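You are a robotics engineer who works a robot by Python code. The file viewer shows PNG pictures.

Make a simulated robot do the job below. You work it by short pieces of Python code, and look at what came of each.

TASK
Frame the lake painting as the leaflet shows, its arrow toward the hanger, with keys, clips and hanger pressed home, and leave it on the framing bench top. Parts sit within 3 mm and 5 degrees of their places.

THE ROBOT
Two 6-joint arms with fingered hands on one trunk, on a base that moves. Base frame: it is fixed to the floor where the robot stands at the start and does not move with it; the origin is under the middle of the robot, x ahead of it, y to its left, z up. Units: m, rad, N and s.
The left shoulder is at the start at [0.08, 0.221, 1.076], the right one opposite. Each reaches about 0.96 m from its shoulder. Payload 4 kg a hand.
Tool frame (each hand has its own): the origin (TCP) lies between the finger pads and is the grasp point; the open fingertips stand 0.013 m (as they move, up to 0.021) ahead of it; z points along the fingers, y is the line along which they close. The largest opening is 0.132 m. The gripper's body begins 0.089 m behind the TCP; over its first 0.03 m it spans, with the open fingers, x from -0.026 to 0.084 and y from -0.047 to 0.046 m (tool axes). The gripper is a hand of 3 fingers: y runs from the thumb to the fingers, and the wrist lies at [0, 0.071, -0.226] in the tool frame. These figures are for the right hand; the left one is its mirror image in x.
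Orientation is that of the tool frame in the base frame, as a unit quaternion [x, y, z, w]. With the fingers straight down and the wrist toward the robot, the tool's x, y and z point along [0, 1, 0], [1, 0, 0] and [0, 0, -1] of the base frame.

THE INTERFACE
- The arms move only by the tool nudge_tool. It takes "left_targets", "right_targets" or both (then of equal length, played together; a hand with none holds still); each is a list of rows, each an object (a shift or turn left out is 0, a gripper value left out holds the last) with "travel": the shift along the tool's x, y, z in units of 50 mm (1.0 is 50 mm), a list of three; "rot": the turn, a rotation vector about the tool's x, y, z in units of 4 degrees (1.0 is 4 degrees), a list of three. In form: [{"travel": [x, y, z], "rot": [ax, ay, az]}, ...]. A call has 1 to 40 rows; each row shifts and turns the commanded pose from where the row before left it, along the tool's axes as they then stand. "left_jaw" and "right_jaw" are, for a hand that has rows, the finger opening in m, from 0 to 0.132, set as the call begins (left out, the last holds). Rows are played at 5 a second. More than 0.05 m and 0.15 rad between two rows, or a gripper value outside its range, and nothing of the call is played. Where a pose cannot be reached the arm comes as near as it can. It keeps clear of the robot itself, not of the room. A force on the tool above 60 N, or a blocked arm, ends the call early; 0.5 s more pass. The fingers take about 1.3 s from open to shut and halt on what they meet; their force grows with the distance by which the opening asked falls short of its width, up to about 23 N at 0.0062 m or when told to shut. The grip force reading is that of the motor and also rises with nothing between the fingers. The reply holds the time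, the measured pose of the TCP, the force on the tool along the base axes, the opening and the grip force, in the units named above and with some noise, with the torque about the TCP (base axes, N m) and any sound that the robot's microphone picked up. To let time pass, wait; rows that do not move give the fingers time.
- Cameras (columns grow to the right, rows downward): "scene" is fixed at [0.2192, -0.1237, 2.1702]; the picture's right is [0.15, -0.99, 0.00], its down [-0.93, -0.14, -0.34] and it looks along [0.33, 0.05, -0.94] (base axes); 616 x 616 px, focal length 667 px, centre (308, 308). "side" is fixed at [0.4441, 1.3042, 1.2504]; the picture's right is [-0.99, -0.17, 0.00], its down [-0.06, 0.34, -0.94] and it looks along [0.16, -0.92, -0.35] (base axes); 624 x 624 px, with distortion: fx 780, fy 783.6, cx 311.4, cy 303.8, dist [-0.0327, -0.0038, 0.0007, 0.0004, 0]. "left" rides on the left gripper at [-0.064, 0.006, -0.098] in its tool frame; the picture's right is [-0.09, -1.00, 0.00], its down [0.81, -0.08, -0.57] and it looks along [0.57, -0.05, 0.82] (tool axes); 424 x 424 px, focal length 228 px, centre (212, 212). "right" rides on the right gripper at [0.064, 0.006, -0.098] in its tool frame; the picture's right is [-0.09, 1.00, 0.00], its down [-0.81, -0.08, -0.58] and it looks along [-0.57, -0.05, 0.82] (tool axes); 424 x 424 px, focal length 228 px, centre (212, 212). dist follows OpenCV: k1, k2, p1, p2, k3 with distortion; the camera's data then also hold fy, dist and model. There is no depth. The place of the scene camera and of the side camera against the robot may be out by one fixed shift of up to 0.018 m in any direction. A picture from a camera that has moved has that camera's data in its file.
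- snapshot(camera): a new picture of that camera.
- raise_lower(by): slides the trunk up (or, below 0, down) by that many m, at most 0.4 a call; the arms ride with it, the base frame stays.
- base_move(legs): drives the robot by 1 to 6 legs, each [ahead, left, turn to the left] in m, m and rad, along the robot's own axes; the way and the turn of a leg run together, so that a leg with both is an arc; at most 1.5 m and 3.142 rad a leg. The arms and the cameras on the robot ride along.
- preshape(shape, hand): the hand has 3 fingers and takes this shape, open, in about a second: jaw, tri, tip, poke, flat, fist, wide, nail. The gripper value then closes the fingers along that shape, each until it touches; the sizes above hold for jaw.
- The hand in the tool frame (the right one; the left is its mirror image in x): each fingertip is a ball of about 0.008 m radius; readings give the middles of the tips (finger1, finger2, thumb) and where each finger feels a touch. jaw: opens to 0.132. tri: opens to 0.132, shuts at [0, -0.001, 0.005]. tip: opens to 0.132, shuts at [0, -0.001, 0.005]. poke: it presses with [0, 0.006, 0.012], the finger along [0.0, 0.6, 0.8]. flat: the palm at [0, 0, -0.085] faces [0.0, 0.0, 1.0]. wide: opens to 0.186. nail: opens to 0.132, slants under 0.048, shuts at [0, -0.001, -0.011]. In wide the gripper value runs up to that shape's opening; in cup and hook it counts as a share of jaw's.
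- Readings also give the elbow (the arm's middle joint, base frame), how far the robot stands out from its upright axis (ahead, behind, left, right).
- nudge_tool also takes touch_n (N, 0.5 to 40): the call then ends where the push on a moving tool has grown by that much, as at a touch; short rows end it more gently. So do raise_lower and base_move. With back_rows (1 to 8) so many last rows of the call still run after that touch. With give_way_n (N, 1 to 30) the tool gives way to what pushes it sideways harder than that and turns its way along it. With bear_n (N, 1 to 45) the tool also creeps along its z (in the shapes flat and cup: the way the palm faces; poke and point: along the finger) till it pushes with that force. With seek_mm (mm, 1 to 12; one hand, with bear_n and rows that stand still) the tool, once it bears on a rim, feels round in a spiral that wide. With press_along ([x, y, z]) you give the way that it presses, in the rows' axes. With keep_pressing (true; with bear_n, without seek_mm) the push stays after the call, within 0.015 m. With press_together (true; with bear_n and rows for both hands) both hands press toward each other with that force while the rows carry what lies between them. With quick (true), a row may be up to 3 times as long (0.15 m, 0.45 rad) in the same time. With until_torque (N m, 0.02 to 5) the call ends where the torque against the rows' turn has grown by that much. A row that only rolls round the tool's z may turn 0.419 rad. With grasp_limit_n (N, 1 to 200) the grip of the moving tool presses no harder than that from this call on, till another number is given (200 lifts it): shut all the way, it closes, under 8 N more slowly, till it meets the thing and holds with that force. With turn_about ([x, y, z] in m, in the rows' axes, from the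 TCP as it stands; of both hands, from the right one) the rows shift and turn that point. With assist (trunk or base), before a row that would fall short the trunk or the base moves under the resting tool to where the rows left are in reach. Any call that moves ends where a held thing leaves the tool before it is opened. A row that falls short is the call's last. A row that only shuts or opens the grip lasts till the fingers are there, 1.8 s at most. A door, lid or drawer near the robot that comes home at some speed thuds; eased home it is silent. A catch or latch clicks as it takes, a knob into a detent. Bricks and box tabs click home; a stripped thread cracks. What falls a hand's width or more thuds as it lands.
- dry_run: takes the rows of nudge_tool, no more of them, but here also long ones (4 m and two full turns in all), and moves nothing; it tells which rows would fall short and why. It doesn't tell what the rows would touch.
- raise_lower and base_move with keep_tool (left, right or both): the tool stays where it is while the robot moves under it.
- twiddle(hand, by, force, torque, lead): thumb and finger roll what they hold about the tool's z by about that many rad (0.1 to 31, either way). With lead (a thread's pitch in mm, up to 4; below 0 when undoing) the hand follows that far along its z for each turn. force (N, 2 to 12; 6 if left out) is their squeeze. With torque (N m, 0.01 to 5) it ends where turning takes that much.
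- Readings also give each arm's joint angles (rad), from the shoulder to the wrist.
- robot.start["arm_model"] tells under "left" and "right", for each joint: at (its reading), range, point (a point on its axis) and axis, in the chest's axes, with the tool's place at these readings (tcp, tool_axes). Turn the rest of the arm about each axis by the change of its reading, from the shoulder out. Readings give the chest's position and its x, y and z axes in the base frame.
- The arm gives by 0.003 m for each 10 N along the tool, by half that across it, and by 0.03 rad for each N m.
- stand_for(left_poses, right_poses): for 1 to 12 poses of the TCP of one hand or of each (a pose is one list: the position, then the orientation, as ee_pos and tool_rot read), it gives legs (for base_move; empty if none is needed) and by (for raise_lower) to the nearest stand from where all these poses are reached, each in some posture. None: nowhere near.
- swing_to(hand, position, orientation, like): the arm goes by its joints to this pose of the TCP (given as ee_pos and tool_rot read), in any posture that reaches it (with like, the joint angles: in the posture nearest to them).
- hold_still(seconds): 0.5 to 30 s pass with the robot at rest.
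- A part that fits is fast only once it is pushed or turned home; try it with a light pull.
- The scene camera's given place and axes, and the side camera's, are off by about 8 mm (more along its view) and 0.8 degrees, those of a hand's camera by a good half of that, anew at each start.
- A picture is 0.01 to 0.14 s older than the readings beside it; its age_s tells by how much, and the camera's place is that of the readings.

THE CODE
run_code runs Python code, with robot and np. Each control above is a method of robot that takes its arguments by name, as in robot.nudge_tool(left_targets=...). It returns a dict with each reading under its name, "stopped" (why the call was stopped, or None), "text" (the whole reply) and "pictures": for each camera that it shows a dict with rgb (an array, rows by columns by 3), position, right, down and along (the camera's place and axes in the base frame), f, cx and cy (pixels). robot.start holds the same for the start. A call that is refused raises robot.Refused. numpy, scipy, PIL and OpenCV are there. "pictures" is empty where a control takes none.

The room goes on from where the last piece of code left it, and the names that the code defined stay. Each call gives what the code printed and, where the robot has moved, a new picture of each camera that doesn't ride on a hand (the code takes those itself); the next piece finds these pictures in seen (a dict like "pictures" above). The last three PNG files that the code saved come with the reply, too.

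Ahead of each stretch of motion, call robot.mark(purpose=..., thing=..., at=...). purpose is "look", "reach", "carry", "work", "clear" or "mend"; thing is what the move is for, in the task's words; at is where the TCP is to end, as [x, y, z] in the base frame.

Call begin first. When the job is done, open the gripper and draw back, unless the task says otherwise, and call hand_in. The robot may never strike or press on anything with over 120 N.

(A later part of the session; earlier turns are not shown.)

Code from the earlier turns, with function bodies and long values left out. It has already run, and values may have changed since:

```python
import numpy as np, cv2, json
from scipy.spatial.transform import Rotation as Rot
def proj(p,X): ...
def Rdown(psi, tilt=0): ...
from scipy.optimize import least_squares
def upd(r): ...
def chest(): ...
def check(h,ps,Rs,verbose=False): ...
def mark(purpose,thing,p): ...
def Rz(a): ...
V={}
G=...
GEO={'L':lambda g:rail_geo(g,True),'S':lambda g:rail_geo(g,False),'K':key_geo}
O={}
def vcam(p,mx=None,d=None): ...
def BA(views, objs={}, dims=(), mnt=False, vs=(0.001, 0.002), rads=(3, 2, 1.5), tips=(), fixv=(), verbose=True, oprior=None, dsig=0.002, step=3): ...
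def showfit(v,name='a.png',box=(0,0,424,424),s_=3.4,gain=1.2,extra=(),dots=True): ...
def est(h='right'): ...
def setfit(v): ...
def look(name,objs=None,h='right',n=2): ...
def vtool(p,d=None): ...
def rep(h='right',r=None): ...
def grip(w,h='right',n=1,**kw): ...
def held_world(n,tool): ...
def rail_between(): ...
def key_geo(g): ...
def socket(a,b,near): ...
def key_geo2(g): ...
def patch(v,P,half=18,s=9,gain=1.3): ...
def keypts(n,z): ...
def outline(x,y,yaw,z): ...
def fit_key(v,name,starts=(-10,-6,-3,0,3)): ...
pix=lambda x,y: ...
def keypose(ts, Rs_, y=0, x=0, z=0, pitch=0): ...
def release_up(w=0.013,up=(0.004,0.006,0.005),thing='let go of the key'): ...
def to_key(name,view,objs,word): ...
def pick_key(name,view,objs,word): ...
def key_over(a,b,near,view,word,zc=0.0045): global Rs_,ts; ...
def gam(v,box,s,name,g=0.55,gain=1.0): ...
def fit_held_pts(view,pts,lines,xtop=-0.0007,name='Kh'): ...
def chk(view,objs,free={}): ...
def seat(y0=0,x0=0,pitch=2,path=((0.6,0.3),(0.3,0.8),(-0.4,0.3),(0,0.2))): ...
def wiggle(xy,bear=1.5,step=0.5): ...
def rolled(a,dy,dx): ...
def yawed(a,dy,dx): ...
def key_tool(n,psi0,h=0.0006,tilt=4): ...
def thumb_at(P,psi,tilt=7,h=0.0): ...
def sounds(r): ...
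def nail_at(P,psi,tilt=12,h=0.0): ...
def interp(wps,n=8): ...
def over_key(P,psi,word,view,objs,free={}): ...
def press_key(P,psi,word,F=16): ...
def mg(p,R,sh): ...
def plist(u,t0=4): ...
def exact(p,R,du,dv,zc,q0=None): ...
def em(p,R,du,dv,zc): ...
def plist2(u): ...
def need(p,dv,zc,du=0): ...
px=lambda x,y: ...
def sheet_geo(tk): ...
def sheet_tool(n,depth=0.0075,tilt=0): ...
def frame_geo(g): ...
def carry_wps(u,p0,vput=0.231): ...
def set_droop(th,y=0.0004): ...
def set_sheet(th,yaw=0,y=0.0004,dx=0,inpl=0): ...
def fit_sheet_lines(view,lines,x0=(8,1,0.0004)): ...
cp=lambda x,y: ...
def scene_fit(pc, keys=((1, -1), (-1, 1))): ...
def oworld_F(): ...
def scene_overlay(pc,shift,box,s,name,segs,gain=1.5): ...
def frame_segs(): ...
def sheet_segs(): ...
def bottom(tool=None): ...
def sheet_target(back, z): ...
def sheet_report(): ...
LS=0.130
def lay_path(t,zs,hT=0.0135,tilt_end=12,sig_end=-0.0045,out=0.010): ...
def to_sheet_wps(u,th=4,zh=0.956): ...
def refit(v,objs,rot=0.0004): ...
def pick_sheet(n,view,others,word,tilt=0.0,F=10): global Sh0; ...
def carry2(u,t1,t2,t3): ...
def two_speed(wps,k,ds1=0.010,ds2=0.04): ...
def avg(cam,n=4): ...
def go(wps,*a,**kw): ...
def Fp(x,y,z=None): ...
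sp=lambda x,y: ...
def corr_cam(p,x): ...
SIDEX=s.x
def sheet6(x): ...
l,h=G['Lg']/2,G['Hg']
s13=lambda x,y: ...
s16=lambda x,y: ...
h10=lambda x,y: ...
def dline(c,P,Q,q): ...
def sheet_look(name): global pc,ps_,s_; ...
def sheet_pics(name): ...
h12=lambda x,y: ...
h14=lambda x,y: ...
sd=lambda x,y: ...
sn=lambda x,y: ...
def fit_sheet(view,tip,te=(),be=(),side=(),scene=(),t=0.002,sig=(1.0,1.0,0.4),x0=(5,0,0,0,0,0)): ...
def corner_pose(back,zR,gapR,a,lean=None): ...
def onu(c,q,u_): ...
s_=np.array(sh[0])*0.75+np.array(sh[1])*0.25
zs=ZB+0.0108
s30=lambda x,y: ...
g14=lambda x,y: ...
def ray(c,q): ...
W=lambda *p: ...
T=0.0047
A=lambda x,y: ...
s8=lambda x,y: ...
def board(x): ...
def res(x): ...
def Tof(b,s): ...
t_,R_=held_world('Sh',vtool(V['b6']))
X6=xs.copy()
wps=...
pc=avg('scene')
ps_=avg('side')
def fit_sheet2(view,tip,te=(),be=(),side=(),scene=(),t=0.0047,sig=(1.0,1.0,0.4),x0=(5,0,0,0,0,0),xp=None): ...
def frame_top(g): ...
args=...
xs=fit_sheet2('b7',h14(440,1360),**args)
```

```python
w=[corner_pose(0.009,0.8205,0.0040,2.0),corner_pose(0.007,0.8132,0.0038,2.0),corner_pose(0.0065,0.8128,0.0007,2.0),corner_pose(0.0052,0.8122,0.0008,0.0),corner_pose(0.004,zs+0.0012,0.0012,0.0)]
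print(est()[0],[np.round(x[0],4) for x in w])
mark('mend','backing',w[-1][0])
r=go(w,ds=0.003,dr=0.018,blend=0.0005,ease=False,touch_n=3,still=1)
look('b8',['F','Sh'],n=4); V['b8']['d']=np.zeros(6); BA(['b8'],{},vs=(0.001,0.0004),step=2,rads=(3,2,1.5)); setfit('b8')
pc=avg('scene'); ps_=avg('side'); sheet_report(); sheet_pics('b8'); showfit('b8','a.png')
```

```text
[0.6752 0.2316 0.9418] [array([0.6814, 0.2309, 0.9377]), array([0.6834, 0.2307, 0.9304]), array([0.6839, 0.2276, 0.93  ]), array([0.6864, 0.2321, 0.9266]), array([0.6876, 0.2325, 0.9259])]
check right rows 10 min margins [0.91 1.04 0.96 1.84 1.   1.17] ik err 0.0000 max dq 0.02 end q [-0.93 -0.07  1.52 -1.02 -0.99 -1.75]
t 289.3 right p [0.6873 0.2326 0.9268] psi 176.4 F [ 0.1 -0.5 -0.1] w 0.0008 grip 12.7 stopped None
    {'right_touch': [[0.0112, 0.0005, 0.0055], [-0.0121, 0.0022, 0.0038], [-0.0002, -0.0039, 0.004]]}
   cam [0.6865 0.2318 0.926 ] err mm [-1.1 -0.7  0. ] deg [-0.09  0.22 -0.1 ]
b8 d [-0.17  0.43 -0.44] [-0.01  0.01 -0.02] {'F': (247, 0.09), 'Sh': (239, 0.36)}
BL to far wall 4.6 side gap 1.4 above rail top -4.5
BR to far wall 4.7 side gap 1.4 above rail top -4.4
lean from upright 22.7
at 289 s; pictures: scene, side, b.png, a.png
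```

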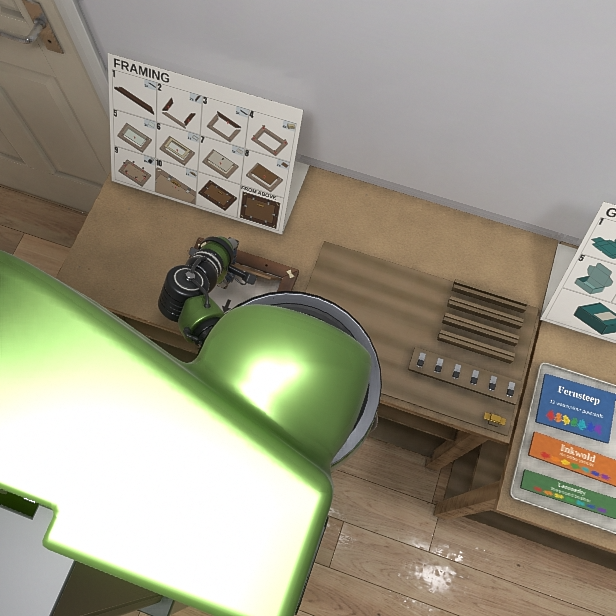

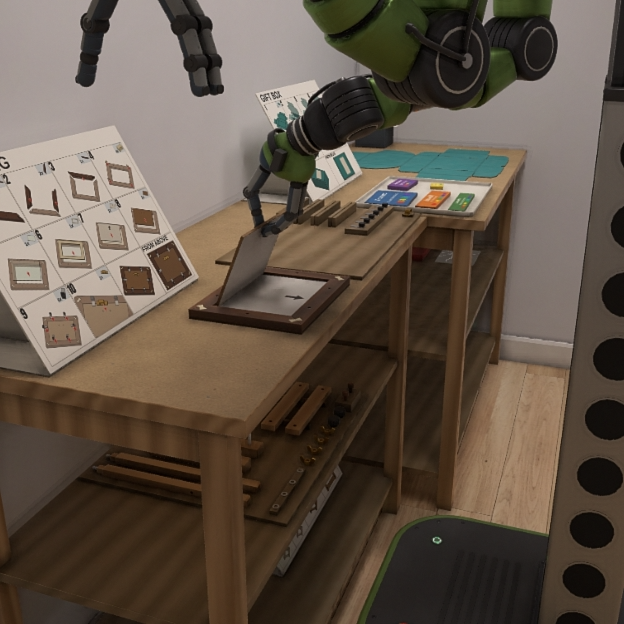

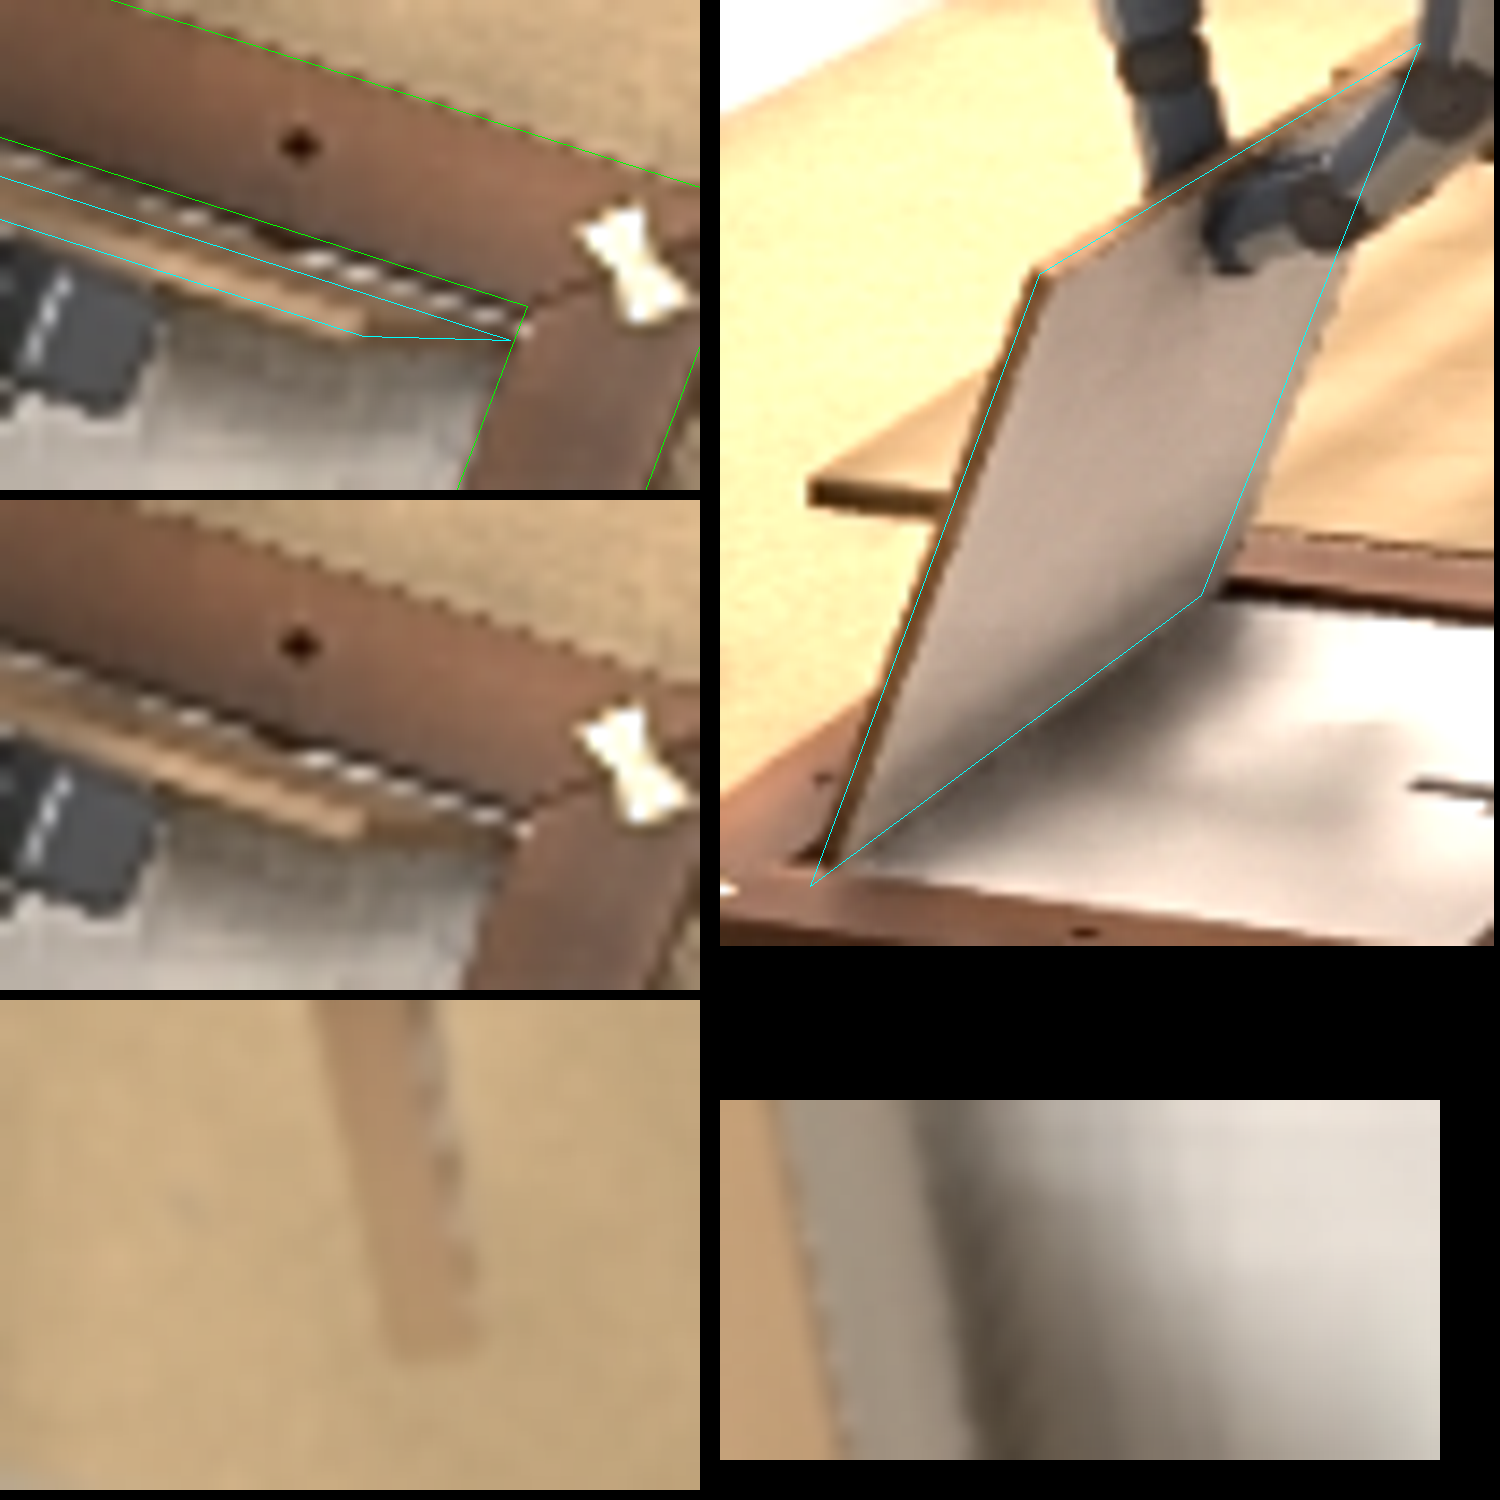

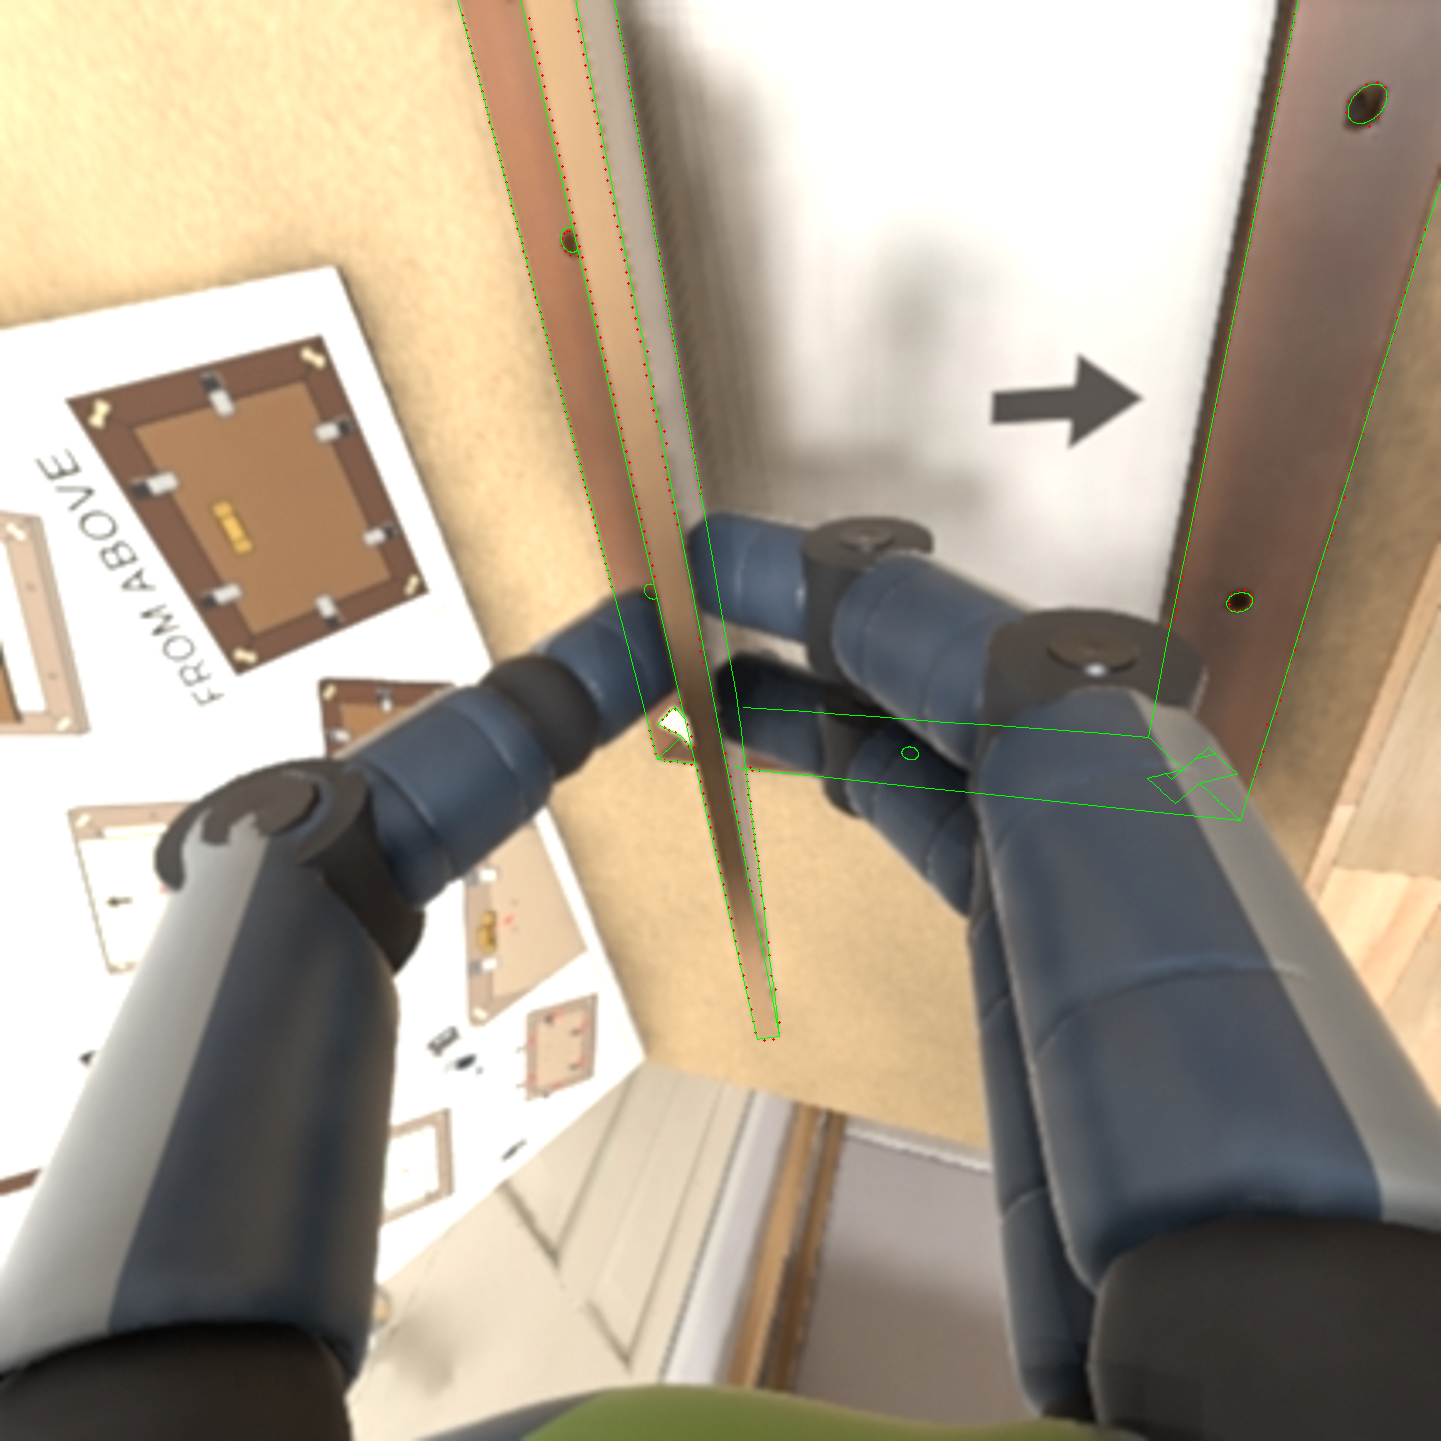

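```python
tF,RF=oworld_F(); p0,R0=est(); PIV=np.array([0,-0.0007,0.0043])
R1=Rot.from_rotvec(RF[:,1]*-np.radians(8)).as_matrix()@R0
print('lean now',np.degrees(np.arcsin(R0[:,2]@RF[:,0])),'->',np.degrees(np.arcsin(R1[:,2]@RF[:,0])))
p1=p0+R0@PIV-R1@PIV+np.array([0.0008,0,0.0])
FHO=np.array([0,0.0329,0.0052]); rF=0.008; wall=G['Ls']/2-G['W']
def Tof(b,s,g=0.0):
    b=np.radians(b); e=np.array([-np.cos(b),np.sin(b)]); n=np.array([np.sin(b),np.cos(b)]); F=np.array([wall-T*np.sin(b)-g,0.0108])
    if s>=0: return F+(LS-s)*e-rF*n
    f=-s/rF; return F+LS*e+rF*(np.sin(f)*e-np.cos(f)*n)
T0=RF.T@(p1+R1@FHO-tF); s=least_squares(lambda x:(Tof(*x)-T0[[0,2]])*1000,[55,0.007],x_scale=[1,1e-3]); b1,s1=s.x
sig_end=-0.003; be=least_squares(lambda x:(Tof(x[0],sig_end)[1]-G['H']-0.0138)*1000,[12]).x[0]; print(b1,s1,be)
wps=[]
for b in np.linspace(b1,be,12)[1:]:
    sg=np.interp(b,[be,46,b1],[sig_end,0.0038,s1]); tl=np.interp(b,[be,46,b1],[12,28,28]); ps_i=np.interp(b,[46,b1],[180,176.7])
    Tt=Tof(b,sg); R=RF@Rdown(ps_i,-tl); wps.append((tF+RF@np.array([Tt[0],0,Tt[1]])-R@FHO,R))
print(p0,p1,[np.round(w[0],4) for w in wps])
assert 0.838<wps[-1][0][2]<0.845 and 0.004<s1<0.012
check('right',*interp([est(),(p1,R1)]+wps,2))
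mark('mend','backing',wps[-1][0])
r=go([(p1,R1)],dr=0.05,ease=False)
r=go(wps,jaw=0.05,ds=0.011,blend=0.004,still=1)
look('b9',['F'],n=3); refit('b9',['F']); showfit('b9','a.png')
ps_=avg('side'); scene_overlay(ps_,np.zeros(2),np.array([180,215,360,340]),8,'c.png',[],gain=2.0)
```

```text
lean now 20.058323627072784 -> 28.05827706197855
54.88456714960989 0.00834039929392266 11.41882605958489
[0.6871 0.2327 0.9256] [0.6874 0.2327 0.9253] [array([0.68  , 0.2317, 0.9213]), array([0.6728, 0.2324, 0.9168]), array([0.6669, 0.2326, 0.9104]), array([0.6619, 0.2326, 0.9031]), array([0.6572, 0.2326, 0.8953]), array([0.653 , 0.2326, 0.887 ]), array([0.6492, 0.2326, 0.8784]), array([0.646 , 0.2326, 0.8695]), array([0.6433, 0.2327, 0.8603]), array([0.6412, 0.2327, 0.8509]), array([0.6396, 0.2327, 0.8413])]
check right rows 23 min margins [0.84 1.04 1.07 1.61 1.   1.34] ik err 0.0000 max dq 0.11 end q [-0.98 -0.05  1.29 -0.98 -0.91 -1.66]
check right rows 3 min margins [0.87 1.06 1.05 1.63 1.01 1.25] ik err 0.0000 max dq 0.07 end q [-0.99 -0.09  1.47 -1.23 -1.   -1.55]
t 290.3 right p [0.6876 0.2322 0.9263] psi 176.0 F [0.3 0.7 0.6] w 0.001 grip 12.7 stopped None
    {'right_touch': [[0.0111, 0.0, 0.005], [-0.0109, 0.0013, 0.0049], [0.0001, -0.004, 0.0038]]}
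   cam [0.6859 0.2315 0.9263] err mm [-1.5 -1.3  1. ] deg [-0.11  0.13 -0.13]
check right rows 11 min margins [0.84 1.04 1.09 1.62 1.   1.34] ik err 0.0000 max dq 0.04 end q [-0.98 -0.05  1.29 -0.98 -0.91 -1.66]
t 293.0 right p [0.6411 0.2322 0.8427] psi -179.9 F [ 0.2  0.1 -0.6] w 0.0502 grip 0.0 stopped None
   cam [0.64   0.2307 0.8417] err mm [ 0.4 -2.   0.5] deg [-0.02 -0.15  0.26]
b9 d [0.58 0.23 0.72] [0.   0.02 0.05] {'F': (402, 0.19)}
at 293 s; pictures: scene, side, a.png, c.png
```

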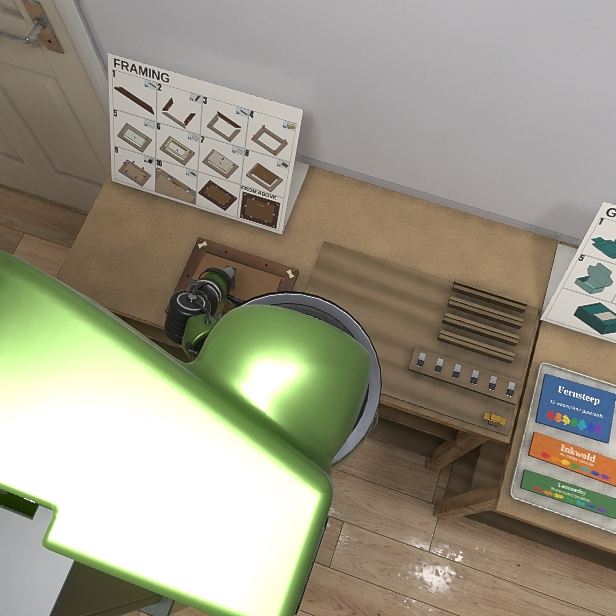

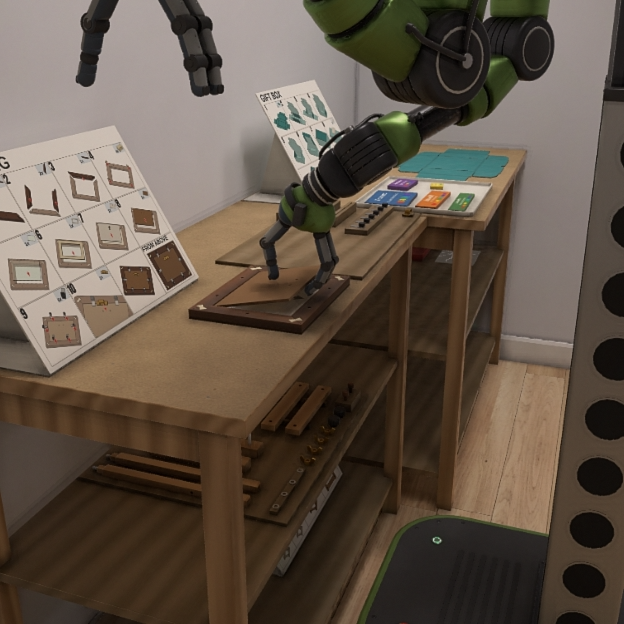

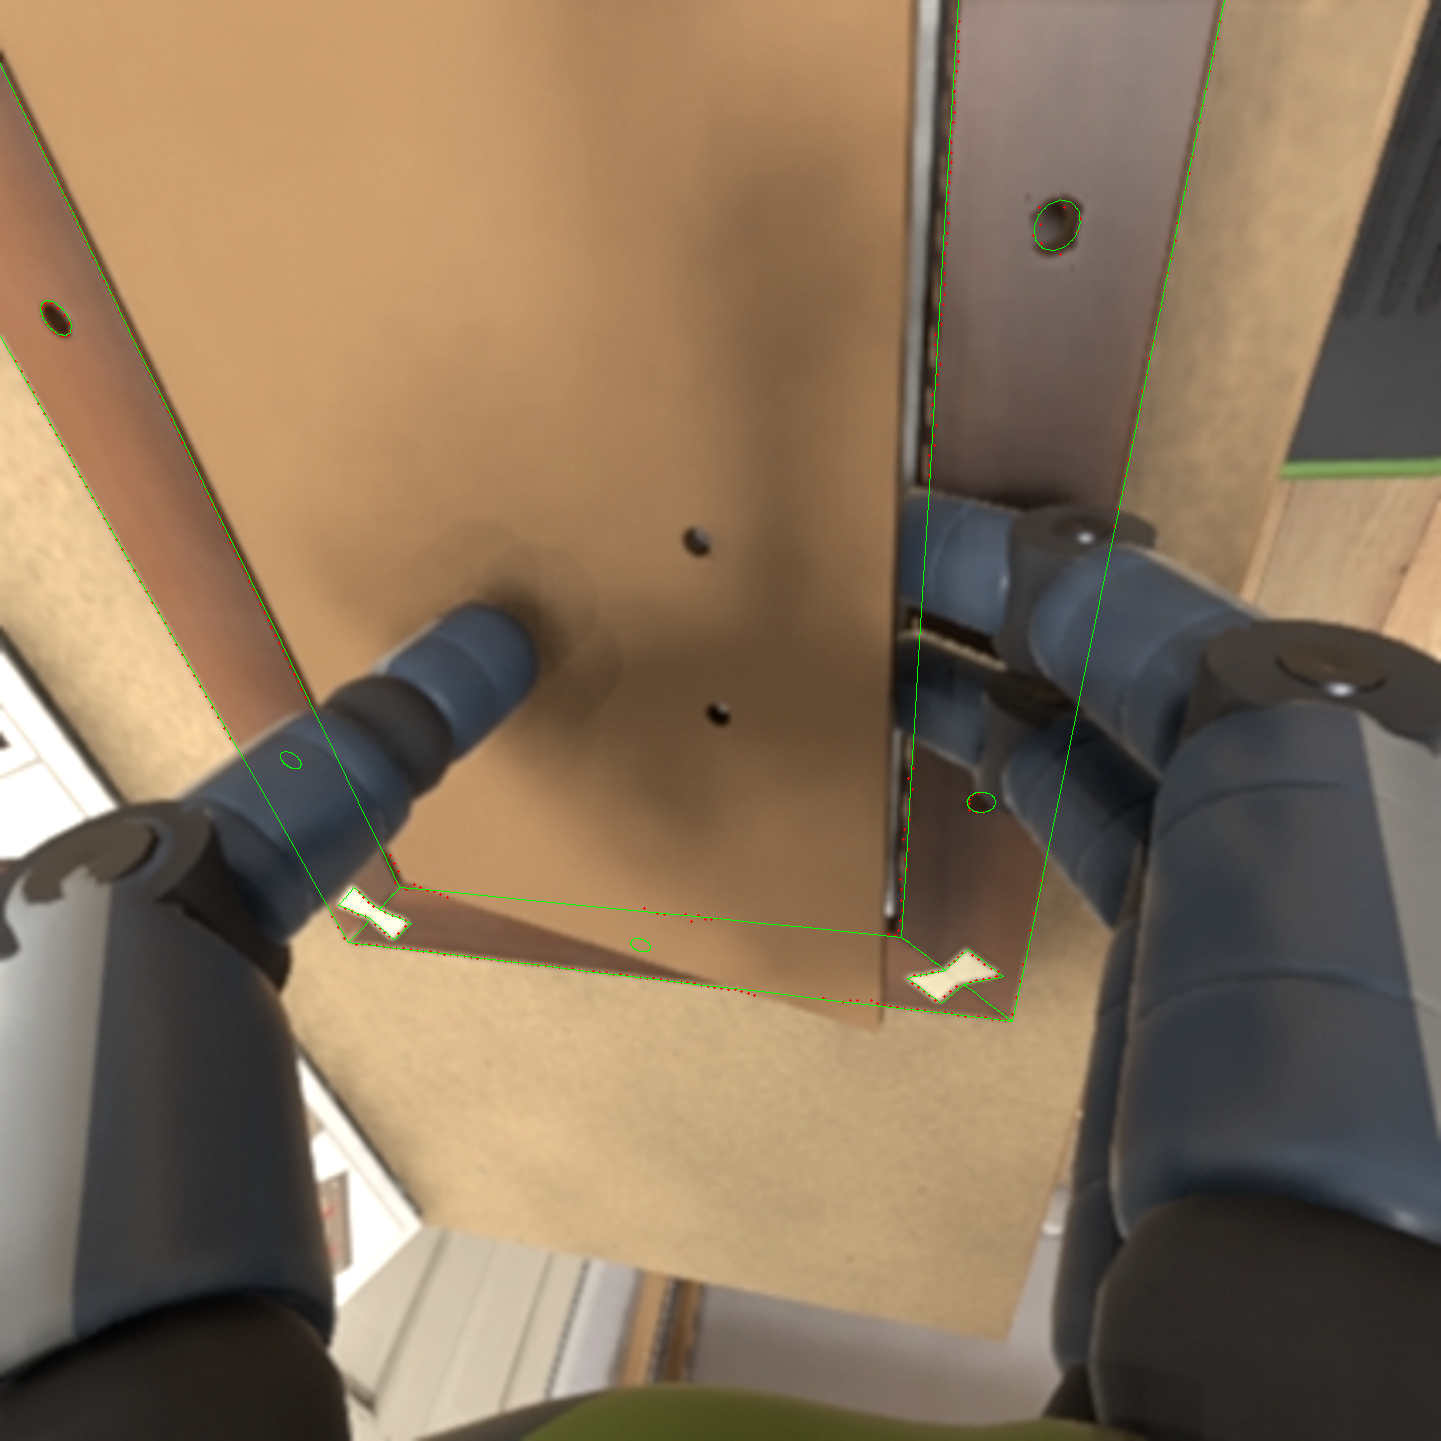

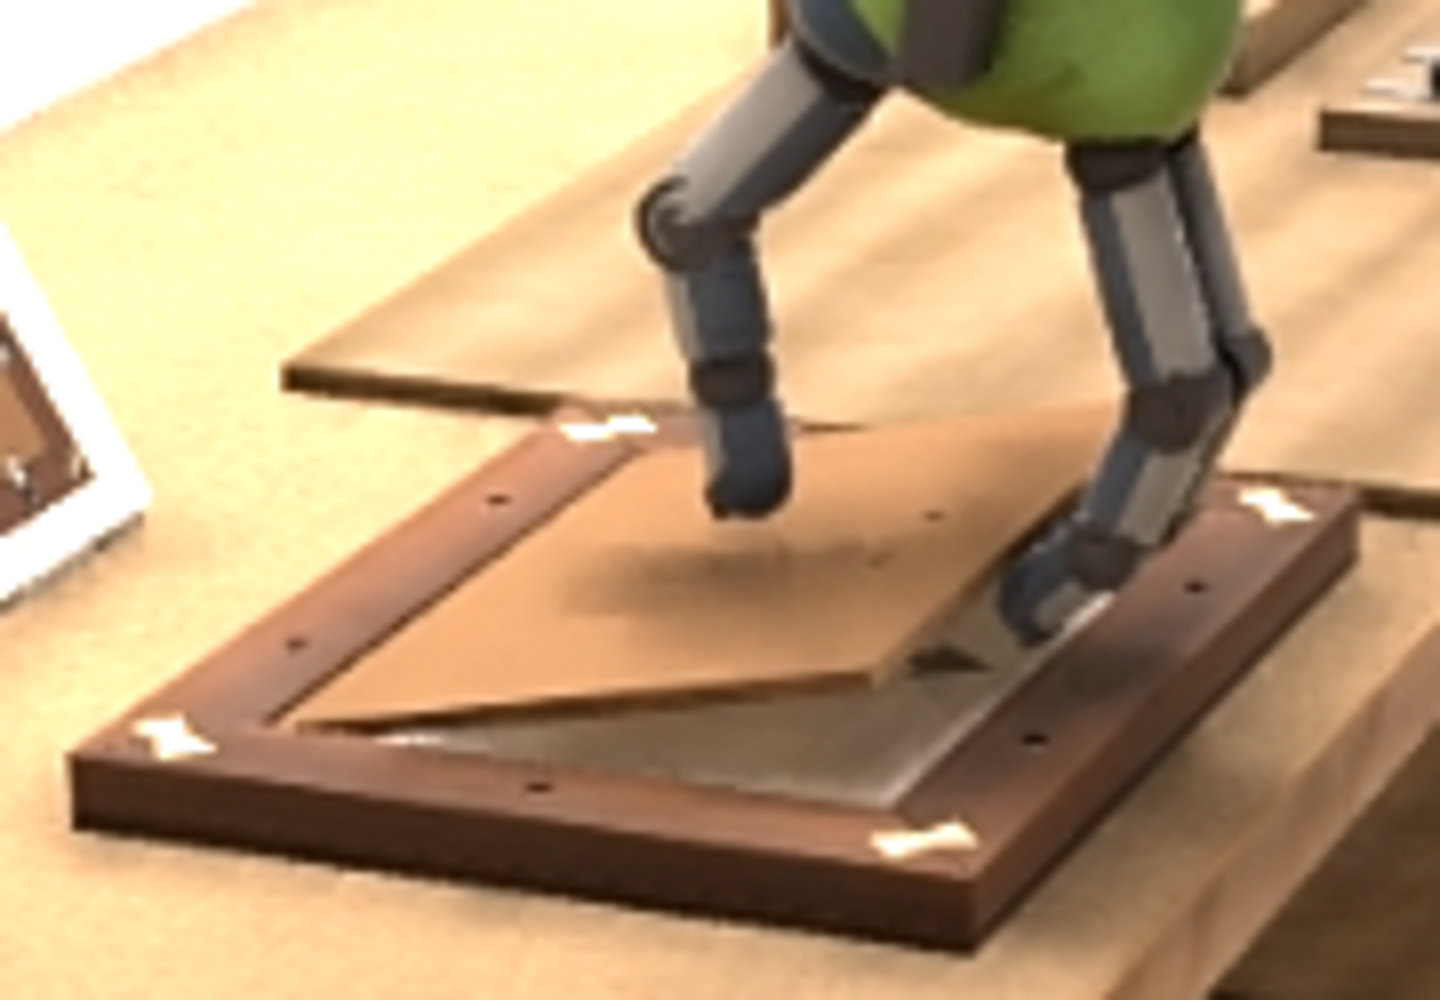

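```python
c=vcam(V['b9']); tF,RF=oworld_F(); sc=corr_cam(ps_,SIDEX)
gam('b9',(0,0,110,220),6.4,'a.png',1.0,1.0)
def res(x):
    B=board(x); o=[]
    o+=list(A(878,1030)-proj(c,B(h,l,1)))
    for q in [A(907,2),A(893,600)]: o.append(dline(c,B(h,-0.05,1),B(h,l,1),q))
    for q in [A(4,56),A(312,690)]: o.append(dline(c,B(0,-0.05,1),B(0,l,1),q))
    o+=list(s8(872,668)-proj(sc,B(h,l,1)))
    return np.array(o)
s=least_squares(res,[0,12,0]); print(np.round(s.x,2),np.round(s.fun,2)); B=board(s.x)
p0,R0=est(); print('edge rel finger ball mm',np.round((B(h,0,0)-(p0+R0@FHO))*1000,1),'ball above rail',(p0+R0@FHO)[2]-tF[2]-G['H'],'ball to near wall',(p0+R0@FHO)[0]-(tF[0]-wall))
```

```text
[ 0.27 12.17 -2.25] [ 0.4   0.01 -1.18  0.58  0.45  0.97  0.57  0.65]
edge rel finger ball mm [ 3.2 -1.8  7.4] ball above rail 0.014834212993548226 ball to near wall 0.0008966981554417996
at 293 s; pictures: a.png
```

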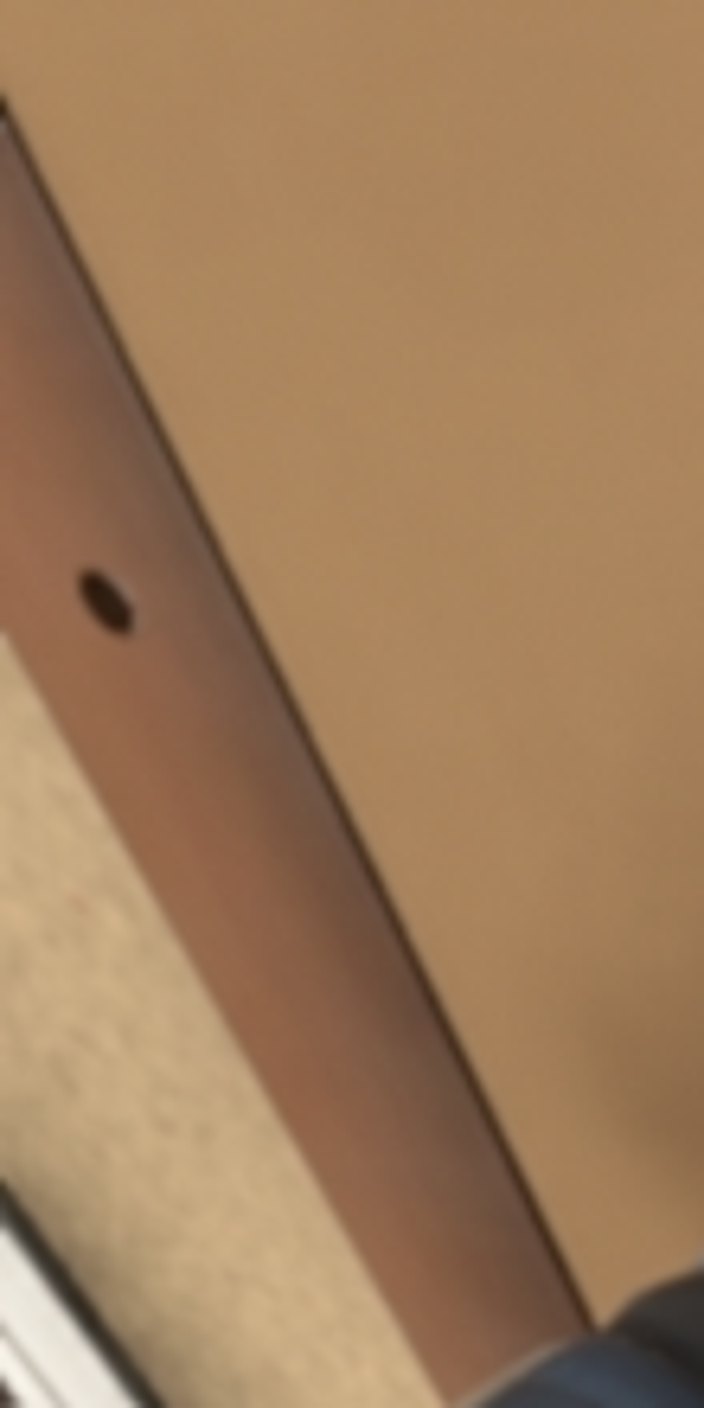

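```python
p0,R0=est()
pr=p0+np.array([-0.0125,0.0006,-0.0008])
mark('clear','backing',pr)
r=go([(pr,R0)],n=3,ease=False,still=2)
print(sounds(r))
look('b10',['F'],n=4); refit('b10',['F']); showfit('b10','a.png')
ps_=avg('side'); scene_overlay(ps_,np.zeros(2),np.array([180,215,360,340]),8,'c.png',[],gain=2.0)
gam('b10',(0,0,424,424),3.4,'b.png',0.9,1.0)
```

```text
check right rows 3 min margins [0.86 1.09 1.26 1.88 1.08 1.33] ik err 0.0000 max dq 0.01 end q [-1.01 -0.06  1.31 -0.98 -0.93 -1.65]
t 294.1 right p [0.6297 0.2337 0.8424] psi -179.9 F [-0.2  0.5 -0.1] w 0.0502 grip 0.1 stopped None
   cam [0.6275 0.2329 0.84  ] err mm [-0.5  0.1 -1.5] deg [-0.01 -0.08  0.09]
[]
b10 d [ 0.08 -0.35  0.82] [-0.04 -0.01  0.03] {'F': (470, 0.27)}
at 294 s; pictures: scene, side, a.png, c.png, b.png
```

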